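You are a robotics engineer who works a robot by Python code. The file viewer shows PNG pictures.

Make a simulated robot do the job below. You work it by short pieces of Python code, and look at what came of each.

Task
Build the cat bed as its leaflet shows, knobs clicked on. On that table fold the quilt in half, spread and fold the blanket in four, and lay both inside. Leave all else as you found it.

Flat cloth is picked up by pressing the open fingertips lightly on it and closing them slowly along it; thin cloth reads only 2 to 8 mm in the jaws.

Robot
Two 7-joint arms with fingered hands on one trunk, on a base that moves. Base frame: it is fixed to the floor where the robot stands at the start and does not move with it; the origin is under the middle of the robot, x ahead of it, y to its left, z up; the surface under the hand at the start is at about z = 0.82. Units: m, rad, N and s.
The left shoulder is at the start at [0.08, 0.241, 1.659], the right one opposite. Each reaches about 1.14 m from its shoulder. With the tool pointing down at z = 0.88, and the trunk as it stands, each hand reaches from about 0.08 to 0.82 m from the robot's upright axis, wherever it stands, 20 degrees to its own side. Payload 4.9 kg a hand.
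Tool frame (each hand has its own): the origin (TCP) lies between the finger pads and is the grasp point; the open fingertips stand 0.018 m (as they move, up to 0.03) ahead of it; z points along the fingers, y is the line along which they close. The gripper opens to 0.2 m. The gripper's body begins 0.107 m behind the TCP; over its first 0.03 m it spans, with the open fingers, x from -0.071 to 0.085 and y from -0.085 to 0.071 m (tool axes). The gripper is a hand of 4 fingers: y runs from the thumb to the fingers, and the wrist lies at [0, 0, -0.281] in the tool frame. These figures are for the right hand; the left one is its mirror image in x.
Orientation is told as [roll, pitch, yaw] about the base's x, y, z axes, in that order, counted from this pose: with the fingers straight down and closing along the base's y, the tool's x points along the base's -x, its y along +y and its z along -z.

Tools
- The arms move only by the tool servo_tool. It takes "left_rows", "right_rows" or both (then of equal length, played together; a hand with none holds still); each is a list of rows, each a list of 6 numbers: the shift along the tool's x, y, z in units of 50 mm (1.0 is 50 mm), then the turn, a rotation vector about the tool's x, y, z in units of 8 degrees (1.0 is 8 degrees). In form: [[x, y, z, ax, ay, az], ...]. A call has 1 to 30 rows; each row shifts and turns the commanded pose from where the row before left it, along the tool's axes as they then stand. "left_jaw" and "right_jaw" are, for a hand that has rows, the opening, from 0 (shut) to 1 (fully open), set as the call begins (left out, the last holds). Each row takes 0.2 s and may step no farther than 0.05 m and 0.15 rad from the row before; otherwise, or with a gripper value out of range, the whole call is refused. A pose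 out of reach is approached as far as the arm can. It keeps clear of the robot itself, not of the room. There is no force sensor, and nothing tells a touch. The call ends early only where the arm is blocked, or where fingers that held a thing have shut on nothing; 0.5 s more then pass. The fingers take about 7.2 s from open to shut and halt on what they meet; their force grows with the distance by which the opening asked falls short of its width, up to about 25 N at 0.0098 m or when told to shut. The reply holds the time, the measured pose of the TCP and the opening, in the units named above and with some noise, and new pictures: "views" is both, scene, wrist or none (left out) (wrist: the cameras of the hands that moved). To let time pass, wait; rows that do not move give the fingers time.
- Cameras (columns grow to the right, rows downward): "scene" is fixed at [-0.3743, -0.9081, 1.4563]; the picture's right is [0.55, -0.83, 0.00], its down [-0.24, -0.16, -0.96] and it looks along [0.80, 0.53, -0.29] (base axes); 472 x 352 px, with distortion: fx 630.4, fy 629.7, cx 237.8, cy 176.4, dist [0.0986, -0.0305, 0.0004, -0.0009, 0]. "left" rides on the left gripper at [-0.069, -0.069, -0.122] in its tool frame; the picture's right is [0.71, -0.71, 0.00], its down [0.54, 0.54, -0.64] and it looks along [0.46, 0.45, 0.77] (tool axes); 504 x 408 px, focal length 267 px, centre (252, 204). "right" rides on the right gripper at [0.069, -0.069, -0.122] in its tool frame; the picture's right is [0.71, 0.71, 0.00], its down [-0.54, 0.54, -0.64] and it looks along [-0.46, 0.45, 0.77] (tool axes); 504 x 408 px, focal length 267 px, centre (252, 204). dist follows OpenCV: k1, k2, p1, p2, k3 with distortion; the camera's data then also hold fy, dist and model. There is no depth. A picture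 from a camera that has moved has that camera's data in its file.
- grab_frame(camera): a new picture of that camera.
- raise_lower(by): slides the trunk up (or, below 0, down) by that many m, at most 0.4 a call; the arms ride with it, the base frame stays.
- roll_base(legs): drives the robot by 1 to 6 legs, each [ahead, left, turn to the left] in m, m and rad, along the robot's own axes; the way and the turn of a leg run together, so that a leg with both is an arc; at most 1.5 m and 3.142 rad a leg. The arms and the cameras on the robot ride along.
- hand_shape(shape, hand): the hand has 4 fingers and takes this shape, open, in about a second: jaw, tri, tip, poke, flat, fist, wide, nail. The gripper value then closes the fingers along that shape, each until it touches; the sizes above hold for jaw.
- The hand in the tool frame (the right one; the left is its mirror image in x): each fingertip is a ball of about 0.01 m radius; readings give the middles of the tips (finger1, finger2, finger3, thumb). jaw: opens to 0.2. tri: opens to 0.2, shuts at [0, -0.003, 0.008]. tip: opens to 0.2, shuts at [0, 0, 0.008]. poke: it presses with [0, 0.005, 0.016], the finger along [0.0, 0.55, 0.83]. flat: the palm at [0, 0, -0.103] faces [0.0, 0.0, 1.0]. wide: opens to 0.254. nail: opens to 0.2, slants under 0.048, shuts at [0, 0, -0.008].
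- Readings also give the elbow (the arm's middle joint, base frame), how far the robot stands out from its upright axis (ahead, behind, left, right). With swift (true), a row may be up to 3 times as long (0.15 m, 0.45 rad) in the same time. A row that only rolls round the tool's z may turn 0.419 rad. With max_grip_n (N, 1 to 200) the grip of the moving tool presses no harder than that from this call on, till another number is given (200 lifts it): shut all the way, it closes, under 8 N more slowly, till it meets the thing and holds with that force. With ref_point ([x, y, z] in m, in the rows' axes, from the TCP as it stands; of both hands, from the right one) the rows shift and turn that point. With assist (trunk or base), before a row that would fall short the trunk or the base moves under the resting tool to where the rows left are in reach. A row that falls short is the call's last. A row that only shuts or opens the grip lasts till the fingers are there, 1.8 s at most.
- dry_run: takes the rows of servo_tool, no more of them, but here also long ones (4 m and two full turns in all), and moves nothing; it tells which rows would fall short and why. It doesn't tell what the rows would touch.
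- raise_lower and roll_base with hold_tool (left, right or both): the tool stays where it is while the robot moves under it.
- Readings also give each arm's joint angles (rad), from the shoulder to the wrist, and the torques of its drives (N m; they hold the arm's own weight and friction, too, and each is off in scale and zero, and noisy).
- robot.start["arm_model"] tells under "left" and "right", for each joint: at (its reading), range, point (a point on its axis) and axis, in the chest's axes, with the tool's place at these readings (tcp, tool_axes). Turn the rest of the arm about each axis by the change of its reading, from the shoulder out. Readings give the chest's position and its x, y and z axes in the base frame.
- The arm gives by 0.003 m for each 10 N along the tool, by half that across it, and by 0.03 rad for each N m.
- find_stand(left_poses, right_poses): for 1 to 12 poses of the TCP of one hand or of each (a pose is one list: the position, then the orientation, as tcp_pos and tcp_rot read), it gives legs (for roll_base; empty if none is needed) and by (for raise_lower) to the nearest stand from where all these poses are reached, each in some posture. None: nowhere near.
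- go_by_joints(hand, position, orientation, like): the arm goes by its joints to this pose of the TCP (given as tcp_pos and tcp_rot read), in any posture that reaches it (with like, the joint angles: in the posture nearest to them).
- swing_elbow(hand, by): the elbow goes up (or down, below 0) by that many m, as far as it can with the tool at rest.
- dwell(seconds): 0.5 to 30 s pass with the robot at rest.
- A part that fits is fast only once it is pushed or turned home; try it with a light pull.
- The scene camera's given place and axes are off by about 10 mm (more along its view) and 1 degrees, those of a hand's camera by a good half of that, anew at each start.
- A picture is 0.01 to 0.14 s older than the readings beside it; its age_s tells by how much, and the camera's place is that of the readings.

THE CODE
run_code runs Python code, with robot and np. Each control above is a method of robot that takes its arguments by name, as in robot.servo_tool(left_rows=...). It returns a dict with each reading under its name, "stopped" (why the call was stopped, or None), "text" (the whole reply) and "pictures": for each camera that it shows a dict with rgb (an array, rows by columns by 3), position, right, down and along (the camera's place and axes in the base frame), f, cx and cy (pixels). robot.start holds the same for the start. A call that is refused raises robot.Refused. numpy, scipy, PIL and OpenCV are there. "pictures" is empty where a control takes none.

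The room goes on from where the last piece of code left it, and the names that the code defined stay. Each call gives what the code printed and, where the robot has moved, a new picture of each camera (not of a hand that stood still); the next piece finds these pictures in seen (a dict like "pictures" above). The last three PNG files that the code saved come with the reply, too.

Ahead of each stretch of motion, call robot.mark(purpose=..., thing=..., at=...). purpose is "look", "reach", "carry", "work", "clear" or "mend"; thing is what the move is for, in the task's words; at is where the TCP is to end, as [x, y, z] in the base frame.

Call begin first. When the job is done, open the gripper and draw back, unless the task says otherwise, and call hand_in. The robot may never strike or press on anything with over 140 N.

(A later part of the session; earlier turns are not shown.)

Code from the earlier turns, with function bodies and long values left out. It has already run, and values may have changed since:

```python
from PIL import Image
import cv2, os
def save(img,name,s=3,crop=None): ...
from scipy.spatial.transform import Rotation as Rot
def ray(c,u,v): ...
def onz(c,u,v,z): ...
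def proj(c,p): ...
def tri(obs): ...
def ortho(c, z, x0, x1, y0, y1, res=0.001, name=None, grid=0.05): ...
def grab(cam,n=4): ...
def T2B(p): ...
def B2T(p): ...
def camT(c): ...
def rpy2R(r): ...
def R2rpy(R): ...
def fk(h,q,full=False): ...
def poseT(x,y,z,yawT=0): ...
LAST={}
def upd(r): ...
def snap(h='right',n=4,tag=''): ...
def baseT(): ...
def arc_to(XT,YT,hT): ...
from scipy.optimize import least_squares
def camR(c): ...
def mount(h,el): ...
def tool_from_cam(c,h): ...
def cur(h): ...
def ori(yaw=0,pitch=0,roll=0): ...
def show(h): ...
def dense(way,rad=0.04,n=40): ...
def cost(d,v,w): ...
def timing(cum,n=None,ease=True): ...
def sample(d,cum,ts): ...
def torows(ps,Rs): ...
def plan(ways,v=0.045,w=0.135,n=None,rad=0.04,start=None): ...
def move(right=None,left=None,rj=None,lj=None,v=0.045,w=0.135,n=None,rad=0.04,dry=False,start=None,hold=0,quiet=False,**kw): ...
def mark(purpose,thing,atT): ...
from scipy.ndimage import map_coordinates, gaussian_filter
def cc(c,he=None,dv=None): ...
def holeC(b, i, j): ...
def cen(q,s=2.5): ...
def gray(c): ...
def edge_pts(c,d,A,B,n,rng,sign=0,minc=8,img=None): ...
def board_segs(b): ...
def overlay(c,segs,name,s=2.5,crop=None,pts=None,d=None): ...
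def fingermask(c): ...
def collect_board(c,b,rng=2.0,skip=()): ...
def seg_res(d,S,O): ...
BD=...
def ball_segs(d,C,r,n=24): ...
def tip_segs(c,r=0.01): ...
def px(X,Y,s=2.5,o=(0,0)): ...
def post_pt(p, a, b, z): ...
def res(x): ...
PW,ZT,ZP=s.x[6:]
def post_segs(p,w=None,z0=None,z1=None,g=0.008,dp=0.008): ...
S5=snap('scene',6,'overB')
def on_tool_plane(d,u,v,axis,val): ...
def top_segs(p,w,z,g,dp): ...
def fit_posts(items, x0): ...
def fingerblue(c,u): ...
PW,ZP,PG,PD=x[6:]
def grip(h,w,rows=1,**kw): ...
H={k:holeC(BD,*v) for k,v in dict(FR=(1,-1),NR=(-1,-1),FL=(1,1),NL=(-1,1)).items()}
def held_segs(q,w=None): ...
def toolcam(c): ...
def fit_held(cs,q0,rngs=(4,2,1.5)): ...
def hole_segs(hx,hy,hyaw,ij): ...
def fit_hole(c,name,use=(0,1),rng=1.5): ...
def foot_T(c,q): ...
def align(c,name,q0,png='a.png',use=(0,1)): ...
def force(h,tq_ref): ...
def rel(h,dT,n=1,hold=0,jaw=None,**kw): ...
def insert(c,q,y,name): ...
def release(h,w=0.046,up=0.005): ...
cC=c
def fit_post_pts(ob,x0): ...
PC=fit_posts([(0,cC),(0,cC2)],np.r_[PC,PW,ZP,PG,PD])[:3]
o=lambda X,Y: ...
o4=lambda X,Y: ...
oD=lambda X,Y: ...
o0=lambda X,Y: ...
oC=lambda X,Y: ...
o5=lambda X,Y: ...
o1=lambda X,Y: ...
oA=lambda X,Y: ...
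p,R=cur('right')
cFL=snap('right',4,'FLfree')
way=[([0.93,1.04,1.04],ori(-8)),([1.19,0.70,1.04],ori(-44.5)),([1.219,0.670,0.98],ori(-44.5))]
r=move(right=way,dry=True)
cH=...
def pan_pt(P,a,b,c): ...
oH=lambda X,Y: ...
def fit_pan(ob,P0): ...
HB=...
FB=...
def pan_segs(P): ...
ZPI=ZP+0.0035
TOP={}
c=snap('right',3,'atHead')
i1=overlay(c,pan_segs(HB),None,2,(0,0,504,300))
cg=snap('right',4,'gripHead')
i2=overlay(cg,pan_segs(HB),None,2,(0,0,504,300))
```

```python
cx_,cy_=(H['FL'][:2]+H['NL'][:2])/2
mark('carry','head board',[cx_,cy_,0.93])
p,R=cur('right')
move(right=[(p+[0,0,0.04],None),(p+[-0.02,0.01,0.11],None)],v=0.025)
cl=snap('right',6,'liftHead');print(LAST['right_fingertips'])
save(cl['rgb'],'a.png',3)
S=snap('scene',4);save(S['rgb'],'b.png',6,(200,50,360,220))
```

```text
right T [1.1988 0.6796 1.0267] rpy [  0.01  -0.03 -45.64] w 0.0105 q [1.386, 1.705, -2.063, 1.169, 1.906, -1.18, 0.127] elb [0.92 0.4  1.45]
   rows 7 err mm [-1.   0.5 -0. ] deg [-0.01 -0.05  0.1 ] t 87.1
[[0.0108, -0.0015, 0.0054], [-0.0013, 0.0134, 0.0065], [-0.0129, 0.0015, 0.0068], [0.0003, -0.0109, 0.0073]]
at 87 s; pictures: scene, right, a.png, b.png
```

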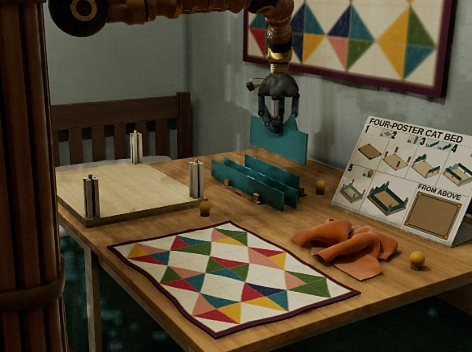

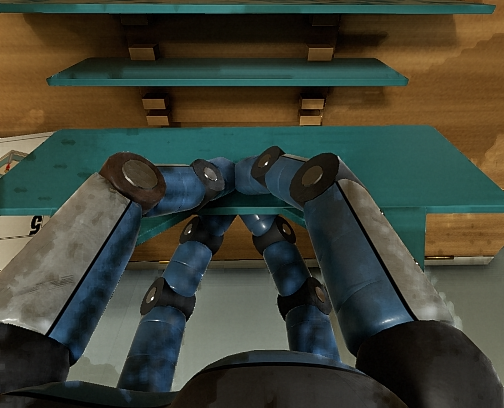

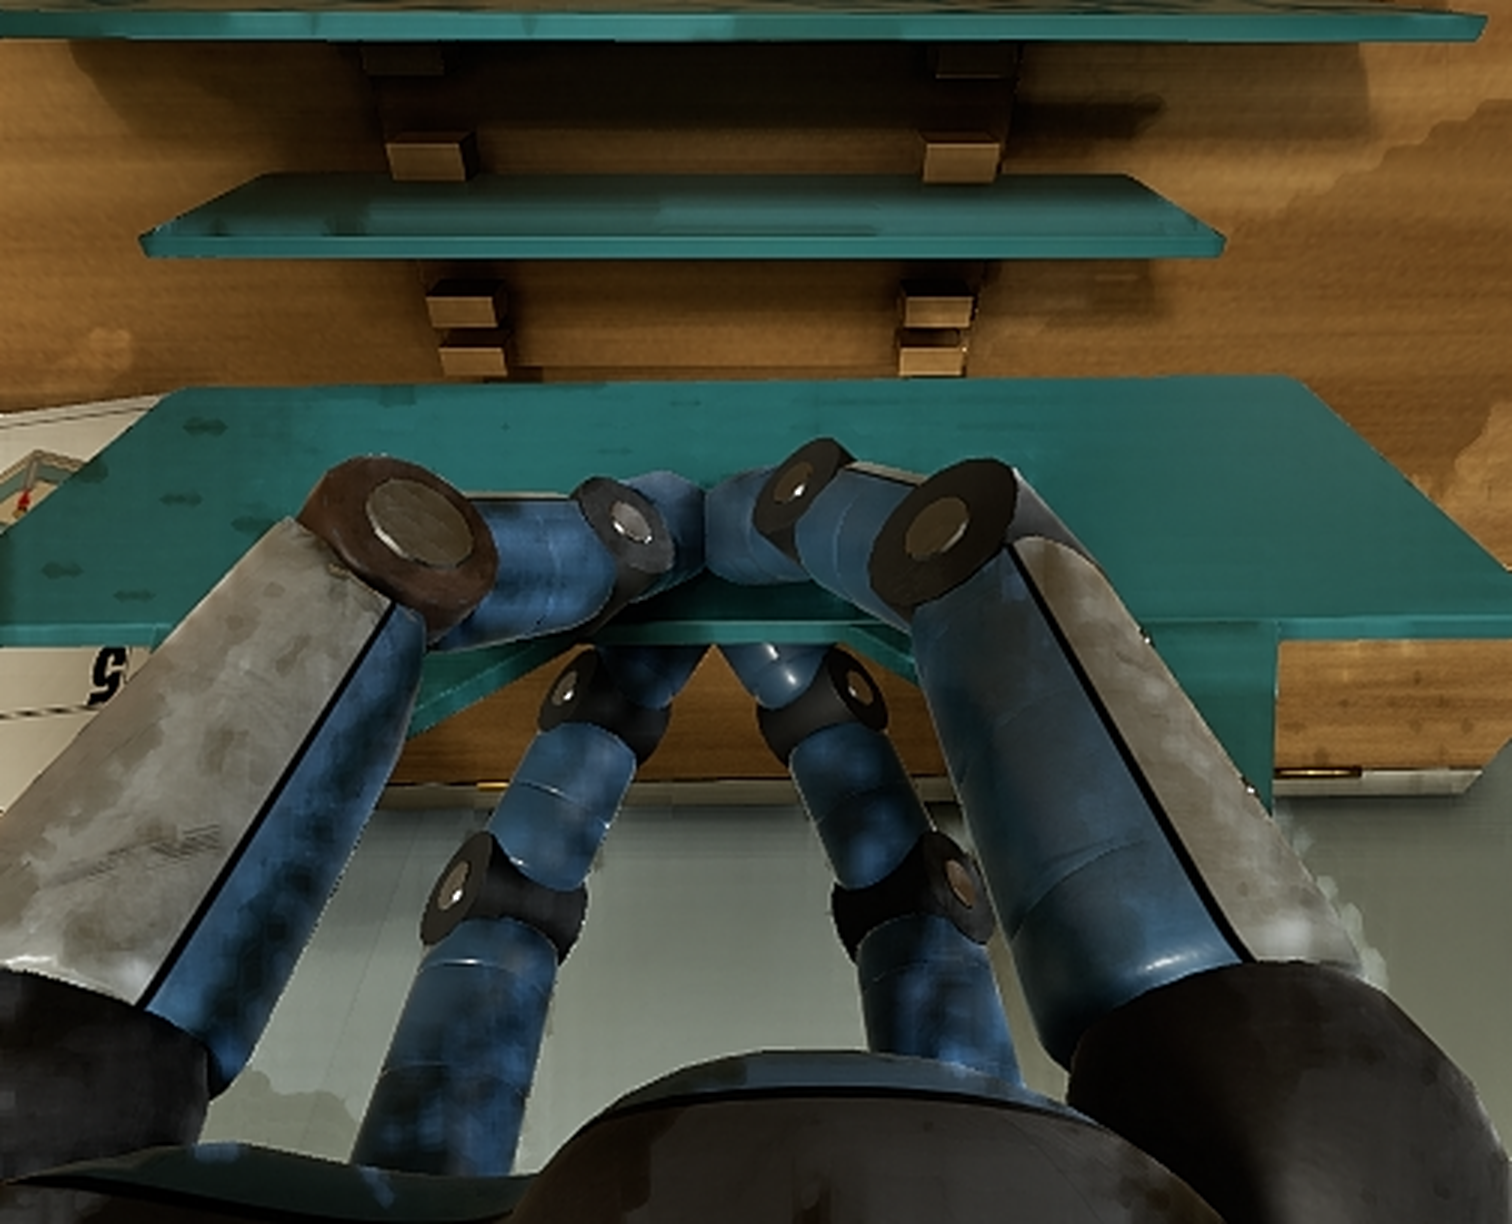

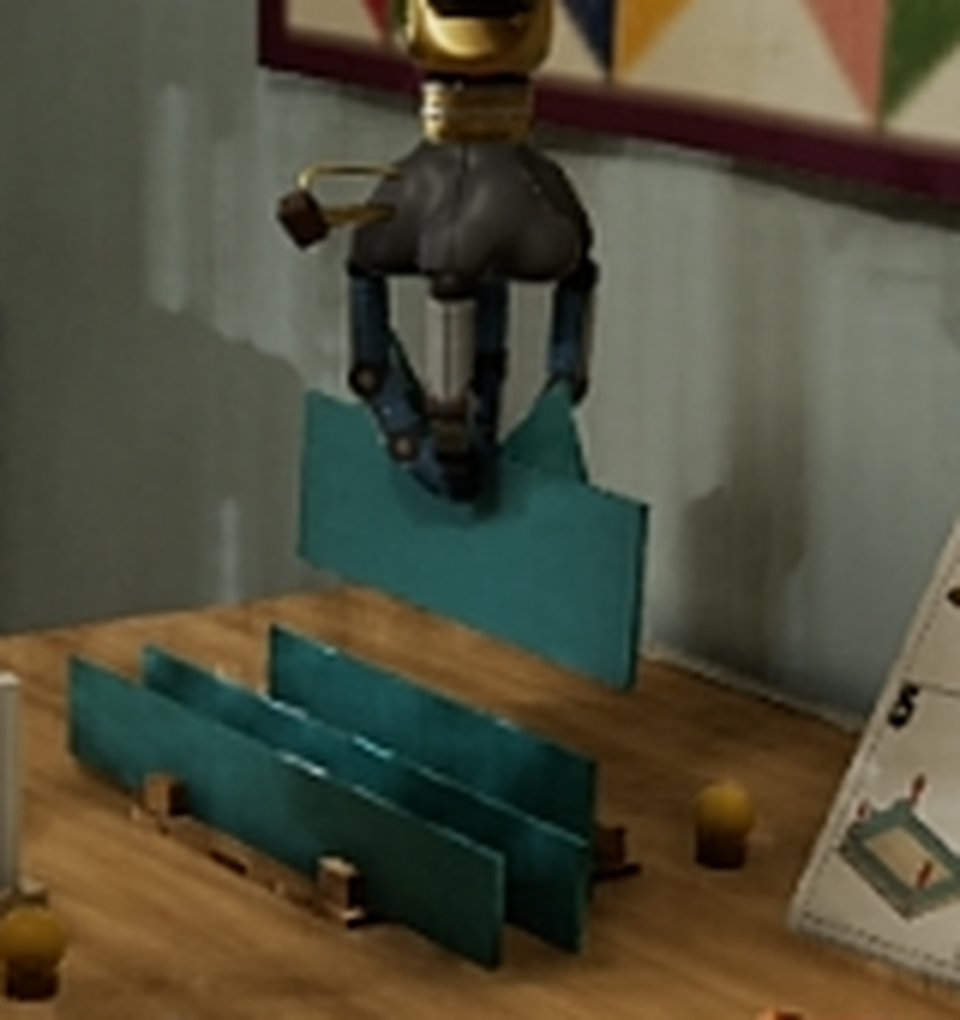

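```python
def teal(c):
    if 'teal' not in c:
        im=np.asarray(c['rgb'],float);c['teal']=gaussian_filter(((im[...,1]+im[...,2])/2-im[...,0]),0.5)
    return c['teal']
def hp_segs(G,dim):
    "G=(p,R) top centre of a board; R columns: across, along, up"
    p,R=G;L,Ht,t=dim;f=lambda a,b,c:p+R@np.array([b*t/2,a*L/2,-(1-c)*Ht])
    return [(f(-.97,-1,0),f(.97,-1,0)),(f(-1,-1,.06),f(-1,-1,.95)),(f(1,-1,.06),f(1,-1,.95)),(f(-.97,1,1),f(-.68,1,1)),(f(.68,1,1),f(.97,1,1)),(f(-.1,1,1),f(.1,1,1)),(f(-.97,-1,1),f(-.68,-1,1)),(f(.68,-1,1),f(.97,-1,1)),(f(-.1,-1,1),f(.1,-1,1))]
def perturb(G,x): return G[0]+G[1]@x[:3],G[1]@Rot.from_rotvec(x[3:6]).as_matrix()
def tealish(c,u,r=3):
    im=c['rgb'][max(int(u[1])-r,0):int(u[1])+r+1,max(int(u[0])-r,0):int(u[0])+r+1].reshape(-1,3).astype(float)
    return (((im[:,1]>im[:,0]*1.5)&(im[:,1]>im[:,2]*.93)&(im[:,1]>25)).mean())
def fit_hp(c,G0,dim,rngs=(9,3,1.5),segs=hp_segs,png=None,pri=[.004,.002,.002,.02,.05,.02],ngray=6):
    d=toolcam(c);x=np.zeros(6)
    for rng in rngs:
        O=[]
        for i,(A,B) in enumerate(segs(perturb(G0,x),dim)):
            if i>=ngray and rng>2: continue
            O+=[(i,t,u) for t,u in edge_pts(c,d,A,B,40 if i==0 else 14,rng,0,3 if i>=ngray else 6,None if i>=ngray else teal(c)) if not fingerblue2(c,u) and tealish(c,u)>.25]
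        s=least_squares(lambda y:np.r_[seg_res(d,segs(perturb(G0,y),dim),O)/.3,y/pri],x,loss='cauchy' if rng<5 else 'soft_l1',x_scale=.001);x=s.x
    G=perturb(G0,x);print('delta mm',(x[:3]*1000).round(2),'deg',np.degrees(x[3:]).round(2),'n',np.bincount([o[0] for o in O]),'res',round(np.median(abs(s.fun))*.3,2),'sd',(np.sqrt(np.diag(np.linalg.inv(s.jac.T@s.jac)))*[1e3,1e3,1e3,57,57,57]).round(2))
    if png: overlay(c,segs(G,dim),png,3,None,[o[2] for o in O],d)
    return G
def fingerblue2(c,u):
    if 'fb2' not in c:
        im=np.asarray(c['rgb'],float);m=((im[...,2]>im[...,0]+6)&(im[...,2]>im[...,1]*1.14)).astype(np.uint8)
        c['fb2']=cv2.dilate(cv2.morphologyEx(m,cv2.MORPH_OPEN,np.ones((3,3),np.uint8)),np.ones((5,5),np.uint8))>0
    return c['fb2'][int(u[1]),int(u[0])]
def in_tool(P,c):
    d=cc(c);return d['tR'].T@(P[:3]-d['tp']),d['tR'].T@Rot.from_euler('yz',[P[4],P[3]]).as_matrix()
dimH=(0.311,0.097,0.005)
G0=in_tool(HB,cg);G=fit_hp(cl,G0,dimH,png='a.png')
def pan_world(G,p,R): return p+R@G[0],R@G[1]
pw,Rw=pan_world(G,*cur('right'));print(pw,np.degrees(Rot.from_matrix(Rw).as_euler('xyz')))
```

```text
delta mm [3.76 0.56 0.31] deg [1.01 2.77 1.  ] n [38  6 10  9 12  6  2  5  4] res 0.14 sd [0.16 0.53 0.17 0.11 0.08 0.09]
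[1.20214639 0.68005223 1.035323  ] [1.02615895 2.63679203 0.64443751]
at 87 s; pictures: a.png
```

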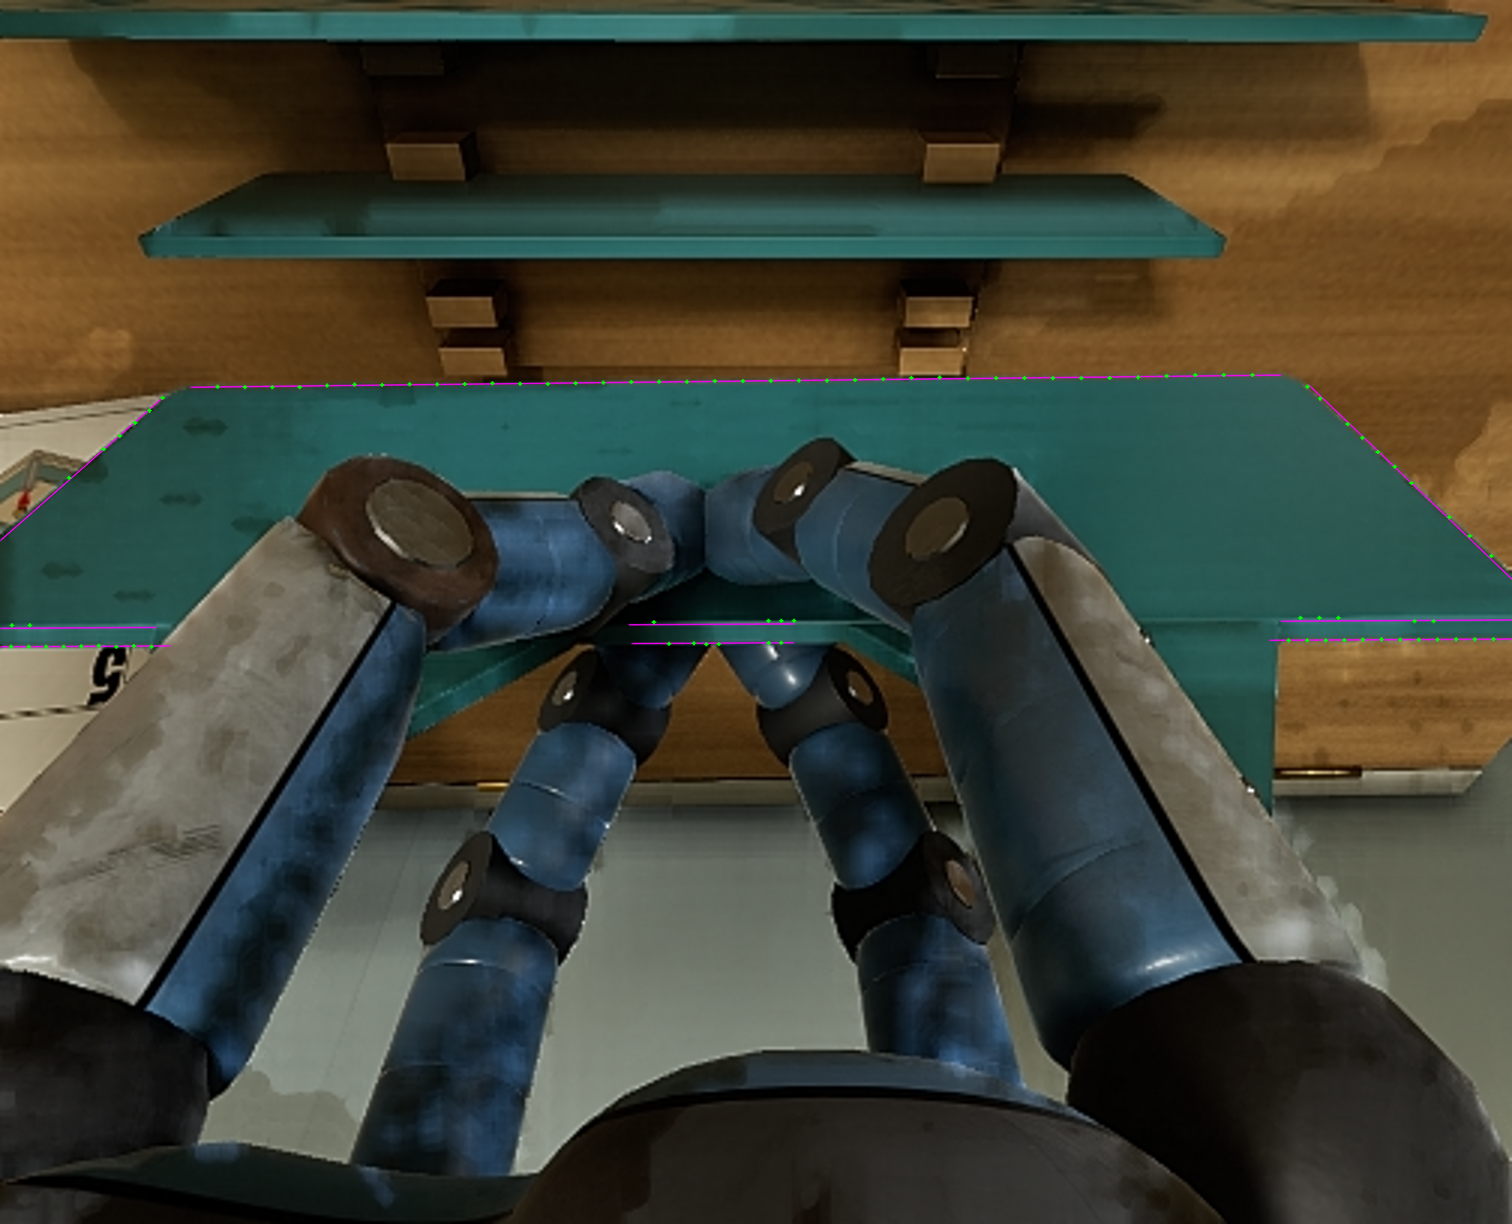

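```python
TOP['NL']=np.r_[H['NL'][:2],BD[2]];TOP['NR']=np.r_[H['NR'][:2],BD[2]]
def tool_for(G,dim,a,b,zb,tilt=0):
    "tool pose that puts the board between post tops a (its -1 end) and b (+1 end), lower edge at zb"
    A,B=TOP[a][:2],TOP[b][:2];u=np.r_[(B-A)/np.linalg.norm(B-A),0];up=np.array([0,0,1.]);Rw=np.array([np.cross(u,up),u,up]).T
    Rw=Rw@Rot.from_euler('x',np.radians(tilt)).as_matrix()
    pw=np.r_[(A+B)/2,zb]+Rw[:,2]*dim[1];R=Rw@G[1].T;return pw-R@G[0],R
pt,Rt=tool_for(G,dimH,'FL','NL',0.962);print(pt,np.degrees(R2rpy(Rt)))
way=[([1.13,0.76,1.08],ori(-35)),(pt+[0.01,-0.02,0.028],Rt),(pt,Rt)]
r=move(right=way,dry=True,rad=0.015)
if 'every row' in r['text']:
    move(right=way,rad=0.015,v=0.04,w=0.11)
    c=snap('right',6,'overL')
    G=fit_hp(c,G,dimH,(4,2,1.5))
    d=cc(c);W=pan_world(G,d['tp'],d['tR'])
    overlay(c,hp_segs(W,dimH)+post_segs(TOP['FL'],None,BD[3],ZPI)+post_segs(TOP['NL'],None,BD[3],ZPI),'a.png',3)
    Image.fromarray(np.hstack([overlay(c,[],None,8,(0,70,100,170)),overlay(c,[],None,8,(390,70,490,170))])).save('b.png')
```

```text
[0.72033438 1.10606386 1.05019098] [ 1.20976246 -2.59434648 44.25209206]
17 rows: every row is in reach
right fingertips at the last pose, as now bent (base frame): [[1.087, 0.726, 1.042], [1.094, 0.744, 1.043], [1.108, 0.737, 1.042], [1.101, 0.721, 1.041]]
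right T [0.7192 1.1046 1.0493] rpy [ 1.18 -2.63 44.6 ] w 0.0101 q [0.642, 1.714, -1.93, 1.459, 1.721, -1.197, -0.358] elb [0.83 0.71 1.46]
   rows 19 err mm [-1.1 -1.5 -0.8] deg [ 0.01 -0.05  0.34] t 91.6
delta mm [-0.85 -0.27 -5.84] deg [-0.11 -0.71 -0.91] n [40  6 13  9  4  1  9 14 12] res 0.16 sd [0.19 0.52 0.21 0.11 0.07 0.09]
at 92 s; pictures: scene, right, a.png, b.png
```

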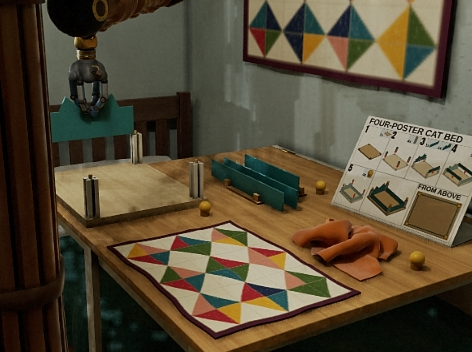

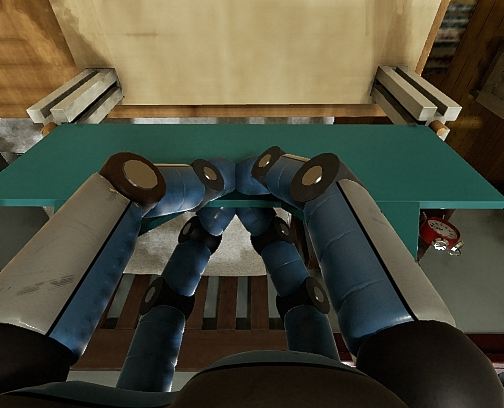

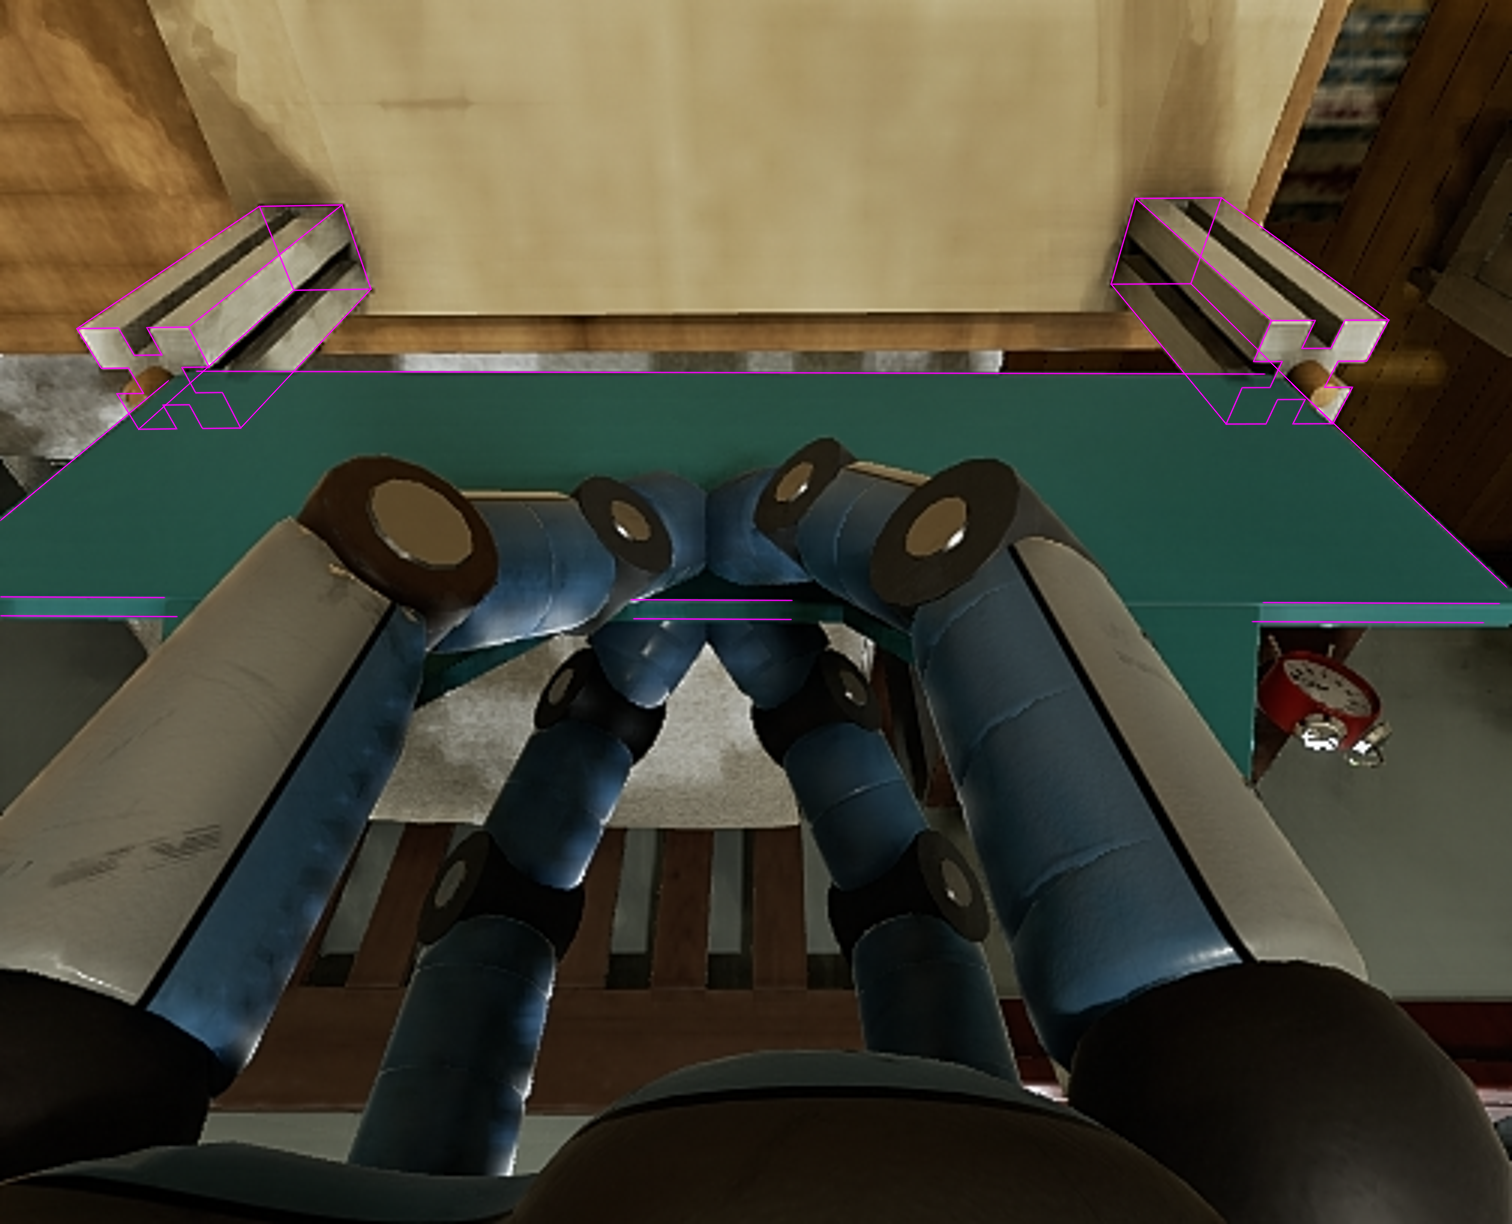

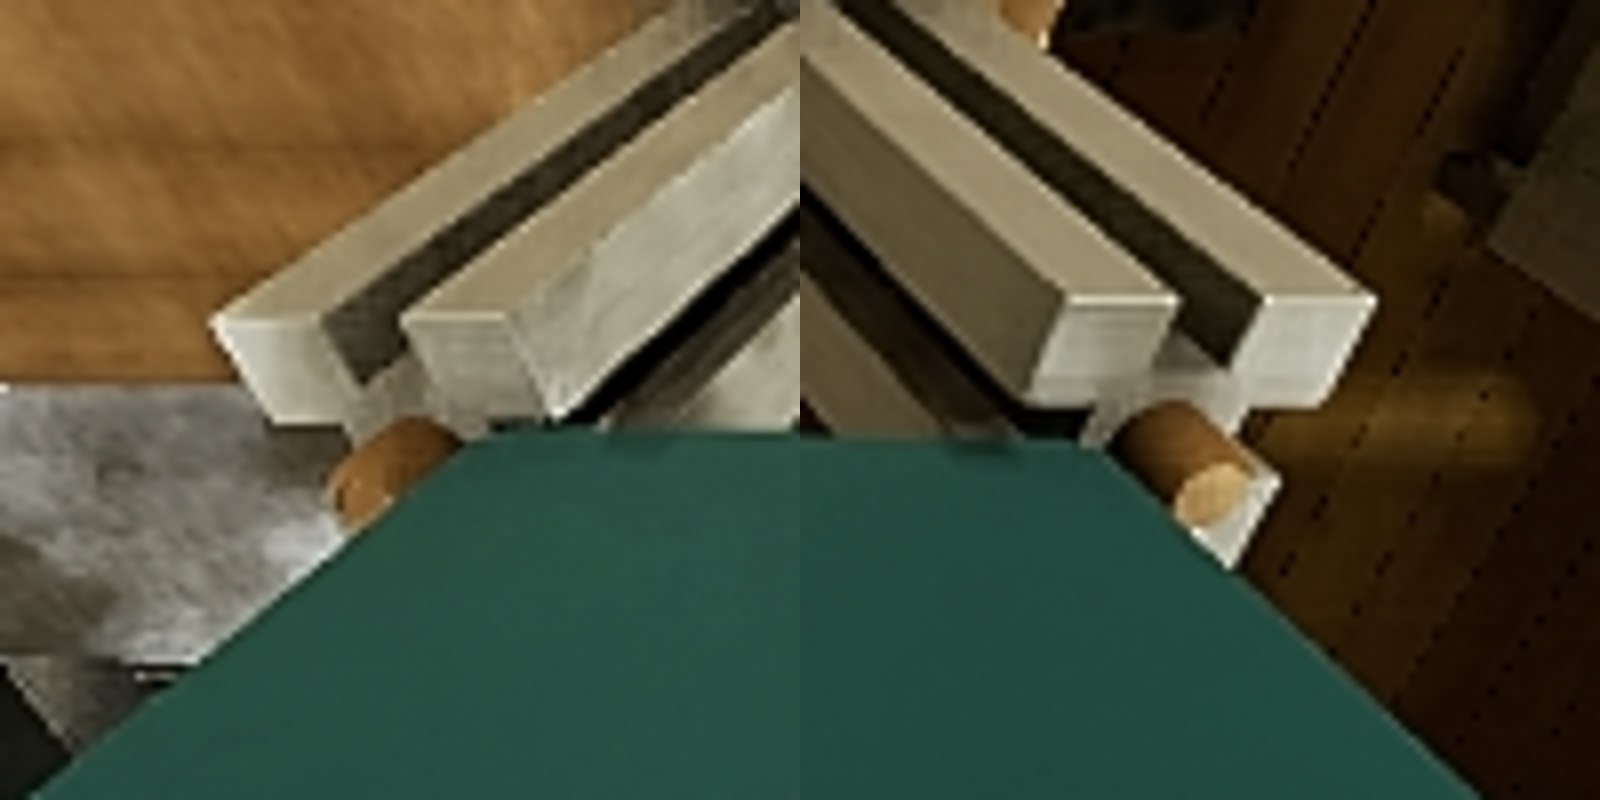

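```python
def fit_top(c,name,rng=2.0):
    d=cc(c);x=TOP[name].copy();x0=x.copy()
    for it in range(2):
        O=[]
        for i,(A,B) in enumerate(top_segs(x,PW,ZPI,PG,PD)):
            O+=[(i,t,u) for t,u in edge_pts(c,d,A,B,3,rng if it==0 else 1.5,0,8) if not fingerblue(c,u) and tealish(c,u,2)<.05]
        s=least_squares(lambda y:np.r_[seg_res(d,top_segs(y,PW,ZPI,PG,PD),O)/.3,(y-x0)/[.003,.003,.015]],x,loss='cauchy',x_scale=.001);x=s.x
    print(name,x.round(4),'moved mm',((x-x0)[:2]*1000).round(2),len(O),round(np.median(abs(s.fun))*.3,2));return x
def report(c,G,dim,a,b):
    d=cc(c);p,R=pan_world(G,d['tp'],d['tR']);A,B=TOP[a][:2],TOP[b][:2];u=(B-A)/np.linalg.norm(B-A);n=np.array([u[1],-u[0]])
    for nm,s,T_ in((a,-1,A),(b,1,B)):
        k=p+R@np.array([0,s*dim[0]/2,-dim[1]]);print(nm,'across %.2f  gap to groove floor %.2f  z %.4f'%((k[:2]-T_)@n*1000,(s*(T_-k[:2])@u-(PW/2-PD))*1000,k[2]))
    print('lean deg %.2f'%np.degrees(np.arcsin(R[:2,2]@n)))
for k in('FL','NL'): TOP[k]=fit_top(c,k)
report(c,G,dimH,'FL','NL')
```

```text
FL [0.8844 1.1107 0.0383] moved mm [-0.38  0.07] 22 0.1
NL [0.5548 1.108  0.0137] moved mm [0.07 0.47] 36 0.18
FL across -2.71  gap to groove floor 1.73  z 0.9557
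NL across -0.01  gap to groove floor 0.75  z 0.9549
lean deg -0.72
at 92 s; pictures: none, as the robot has not moved
```

```python
pt,Rt=tool_for(G,dimH,'FL','NL',0.9545)
move(right=[(pt,Rt)],n=2)
c=snap('right',4,'overL2');G=fit_hp(c,G,dimH,(3,1.5,1.5));report(c,G,dimH,'FL','NL')
```

```text
right T [0.7202 1.107  1.0476] rpy [ 0.63 -2.15 45.06] w 0.0101 q [0.63, 1.707, -1.929, 1.436, 1.728, -1.211, -0.377] elb [0.83 0.71 1.45]
   rows 2 err mm [ 0.3 -0.2 -0.9] deg [-0.01 -0.19 -0.05] t 93.2
delta mm [-0.16 -0.24  0.24] deg [0.02 0.02 0.18] n [40  7 11  9 13  1  9 11 12] res 0.15 sd [0.13 0.42 0.16 0.1  0.06 0.08]
FL across -0.02  gap to groove floor 0.46  z 0.9543
NL across -0.73  gap to groove floor 2.01  z 0.9534
lean deg 0.03
at 93 s; pictures: scene
```

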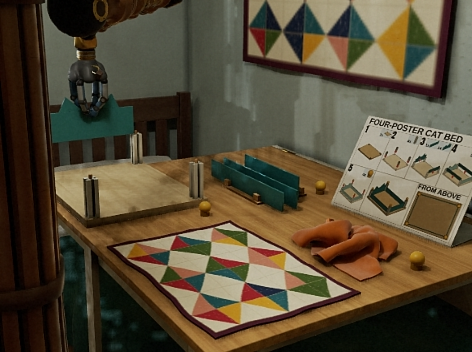

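```python
p,R=cur('right');tq0=np.array(LAST['right_joint torques'])
mark('work','head board',p-[0,0,0.113])
move(right=[(p+[-0.0007,0.0003,-0.0015],None),(p+[-0.0007,0.0003,-0.014],None)],v=0.005,rad=0.001)
print(force('right',tq0))
c=snap('right',4,'inL');G=fit_hp(c,G,dimH,(3,1.5,1.5));report(c,G,dimH,'FL','NL')
Image.fromarray(np.hstack([overlay(c,[],None,7,(0,70,110,180)),overlay(c,[],None,7,(394,70,504,180))])).save('b.png')
```

```text
right T [0.7192 1.1074 1.0338] rpy [ 0.62 -2.11 45.06] w 0.0101 q [0.627, 1.686, -1.937, 1.429, 1.71, -1.203, -0.375] elb [0.82 0.72 1.44]
   rows 4 err mm [-0.3  0.1  0.1] deg [-0.03  0.01  0.  ] t 94.5
[-0.7 -0.6 -1.9]
delta mm [ 0.08 -0.16  0.66] deg [0.07 0.23 0.07] n [ 9  5  9  9 13  0  9  4  8] res 0.24 sd [0.14 0.53 0.16 0.13 0.1  0.11]
FL across 0.22  gap to groove floor 1.43  z 0.9408
NL across -0.88  gap to groove floor 1.04  z 0.9404
lean deg 0.29
at 95 s; pictures: scene, right, b.png
```

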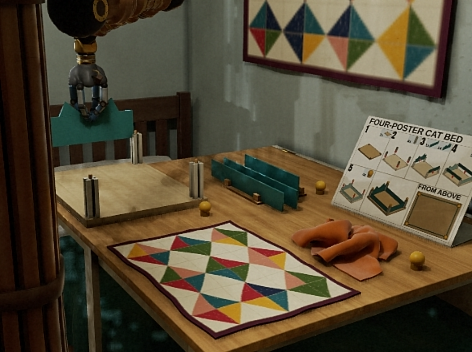

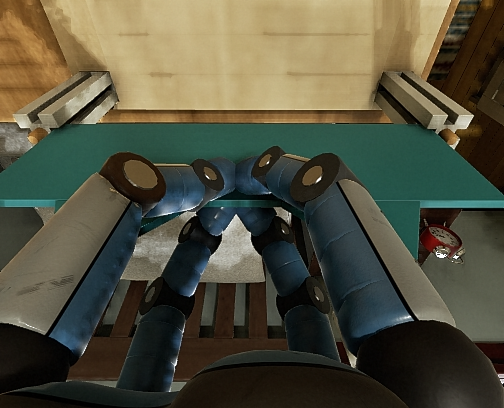

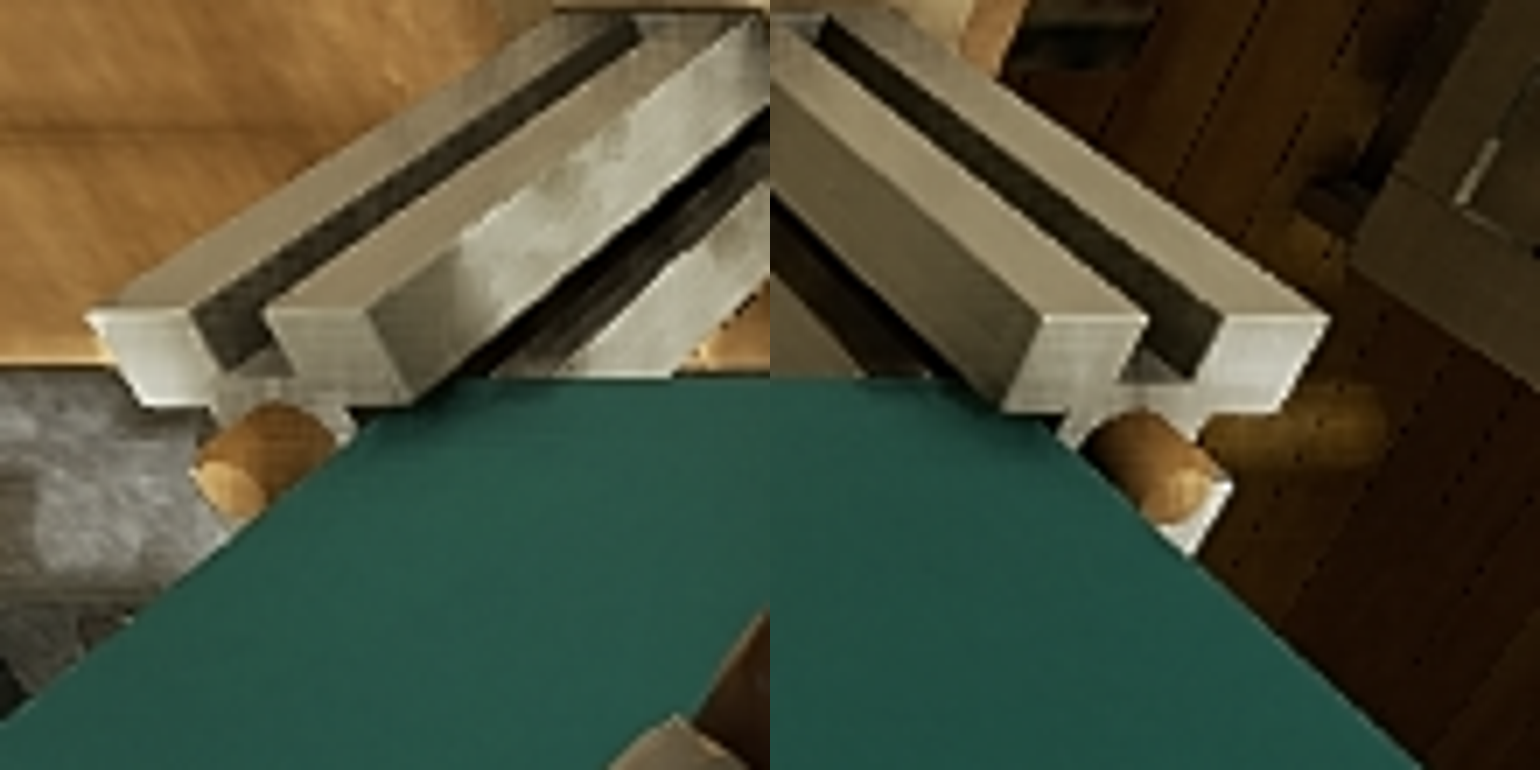

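```python
p,R=cur('right')
move(right=[(p+[0,0.0002,-0.0992-0.003],None)],v=0.014)
print(force('right',tq0))
c=snap('right',4,'seatL');G2=fit_hp(c,G,dimH,(4,1.5,1.5),png='a.png');report(c,G2,dimH,'FL','NL')
```

```text
right T [0.7191 1.108  0.937 ] rpy [ 0.68 -2.21 45.09] w 0.0101 q [0.581, 1.56, -2.019, 1.339, 1.634, -1.105, -0.386] elb [0.81 0.73 1.39]
   rows 10 err mm [-0.1  0.4  5.4] deg [ 0.11 -0.03  0.03] t 97.0
[ 0.  -0.2 10.5]
delta mm [-9.55  0.   10.48] deg [ 0.06 -2.19 -0.07] n [32  0  0  6 11  1  6 10 13] res 0.07 sd [1.22 2.   1.33 0.1  0.34 0.08]
FL across -4.92  gap to groove floor 1.63  z 0.8545
NL across -5.79  gap to groove floor 0.84  z 0.8543
lean deg -2.01
at 97 s; pictures: scene, right, a.png
```

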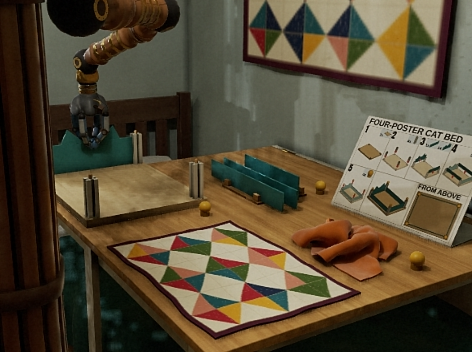

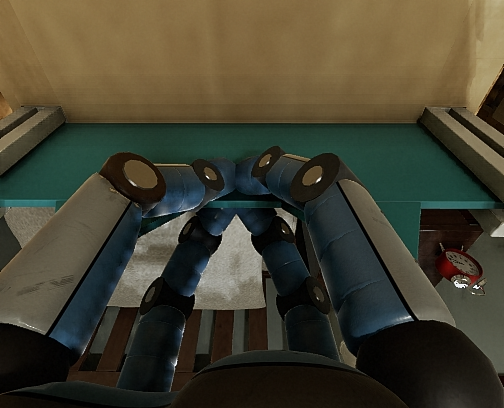

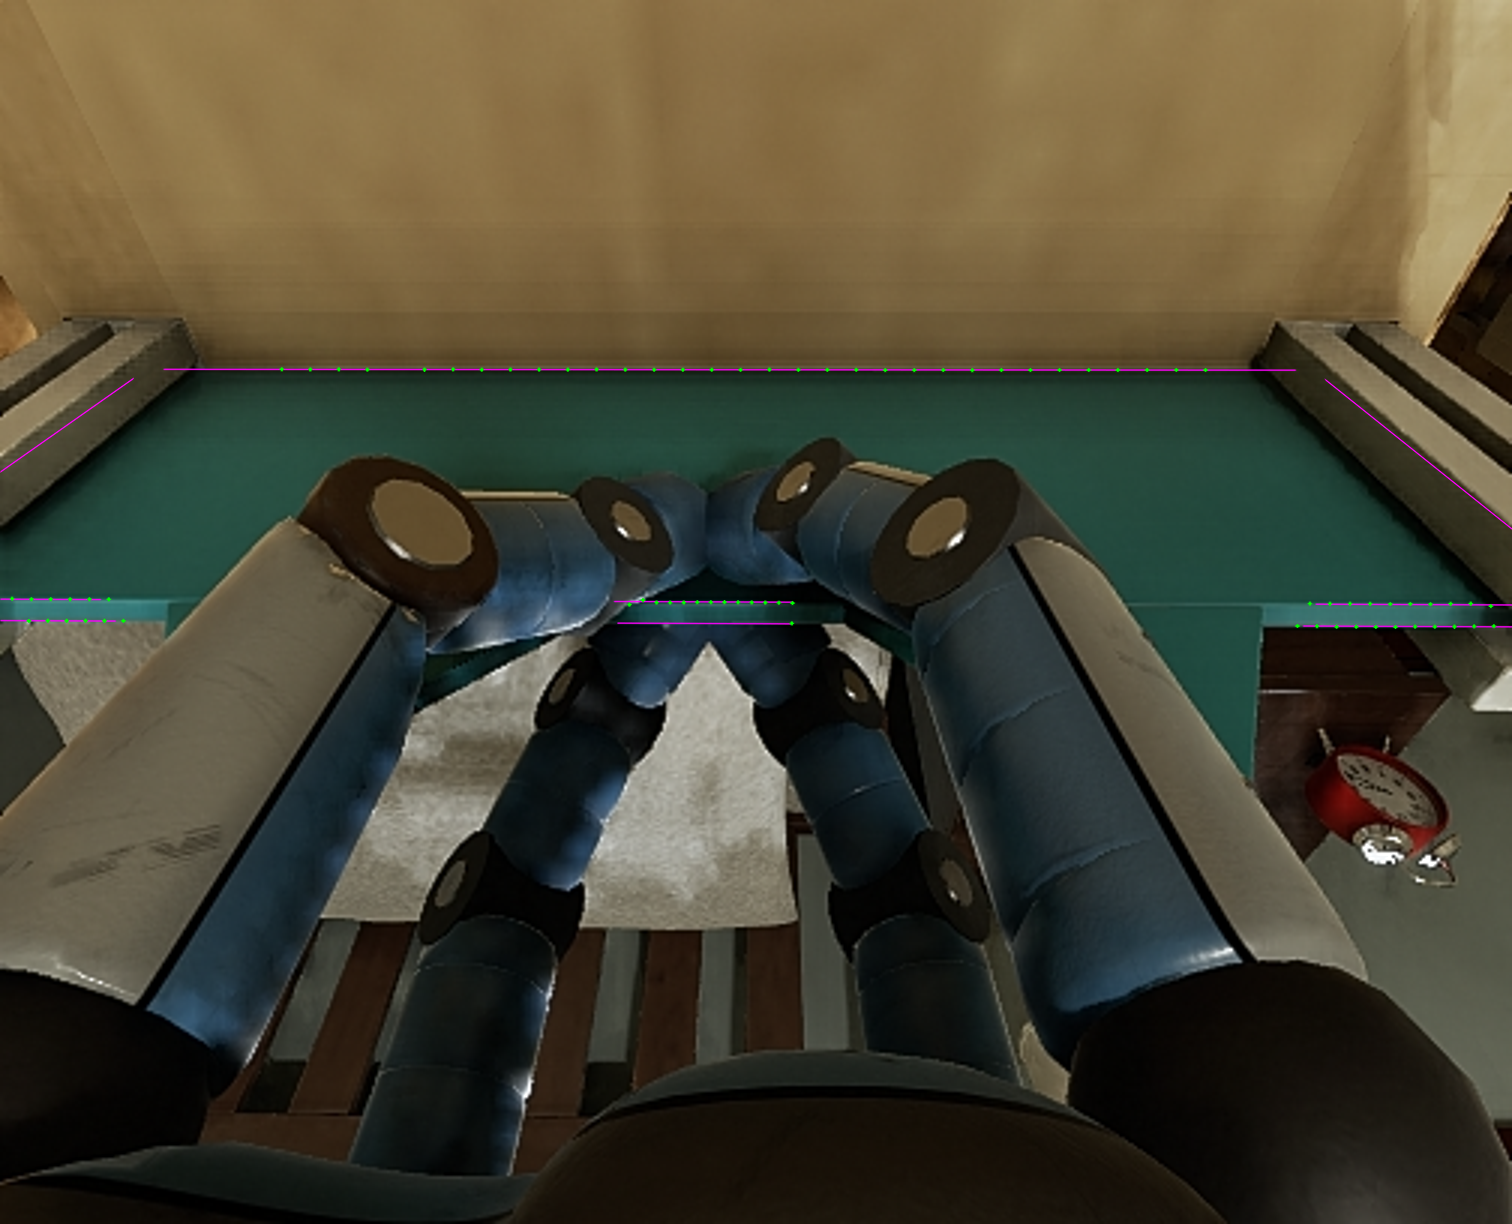

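```python
d=cc(c);print([onz(d,*px(x,369.5,3),0.8414).round(4) for x in(300,1200)],TOP)
sg=[]
for zf in(0.017,0.020): sg+=[(post_pt(PC,-PW/2,-PW/2,ZT+zf),post_pt(PC,-PW/2,PW/2,ZT+zf))]
i1=overlay(cC,sg,None,14,(60,30,120,90))
d0=cc(S5);i2=overlay(c,[(np.r_[TOP['NL'][:2]+[-.016,-.016],BD[3]],np.r_[TOP['NL'][:2]+[.016,-.016],BD[3]])],None,14,(410,90,470,150))
Image.fromarray(np.hstack([i1,i2])).save('a.png')
```

```text
[array([0.8413, 1.109 , 0.8414]), array([0.5863, 1.1059, 0.8414])] {'FL': array([0.88439374, 1.11066431, 0.03829073]), 'FR': array([0.88831827, 0.66136727, 0.01866561]), 'NL': array([0.55478264, 1.1079737 , 0.01371535]), 'NR': array([0.55772613, 0.6584151 , 0.00846003])}
at 97 s; pictures: a.png
```

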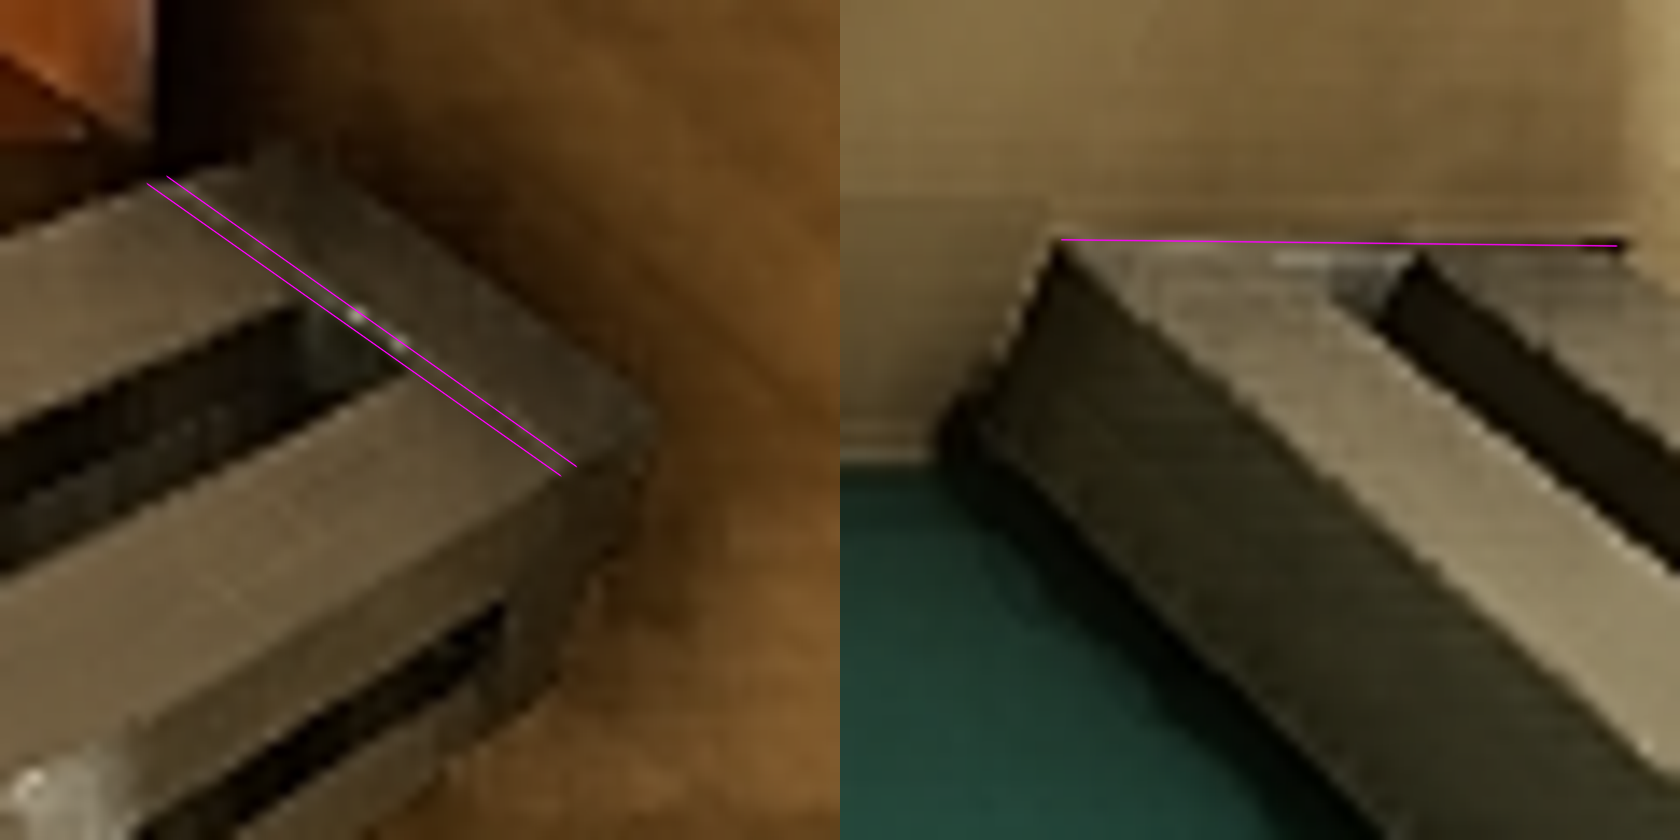

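```python
mark('clear','head board',[0.719,1.108,1.02])
rel('right',[0,0,0.005],1,hold=2,jaw=0.028)
p,R=cur('right')
mark('reach','foot board',[FB[0],FB[1],0.888])
RF=ori(-45+np.degrees(FB[3]))
way=[([p[0],p[1],1.03],None),([0.86,0.90,1.04],ori(10)),([FB[0]-0.02,FB[1]+0.02,1.0],RF),([FB[0],FB[1],0.945],RF)]
r=move(right=way,dry=True,rad=0.03)
if 'every row' in r['text']:
    move(right=way,rad=0.03)
    cF=snap('right',4,'overFoot');overlay(cF,pan_segs(FB),'a.png',3)
    S=snap('scene',4);save(S['rgb'],'b.png',7,(40,100,220,240))
```

```text
rel [0.719  1.1073 0.936 ] moved mm [-0.  -0.7 -1. ] w 0.0304 None
19 rows: every row is in reach
right fingertips at the last pose, as now bent (base frame): [[1.328, 0.175, 0.937], [1.359, 0.161, 0.937], [1.345, 0.13, 0.937], [1.314, 0.144, 0.937]]
right T [1.1685 0.6675 0.9454] rpy [ -0.01   0.05 -45.37] w 0.0285 q [1.408, 1.635, -2.129, 1.244, 1.836, -1.065, 0.19] elb [0.92 0.38 1.41]
   rows 19 err mm [-0.9 -1.7  0.4] deg [0.03 0.04 0.07] t 102.6
at 103 s; pictures: scene, right, a.png, b.png
```

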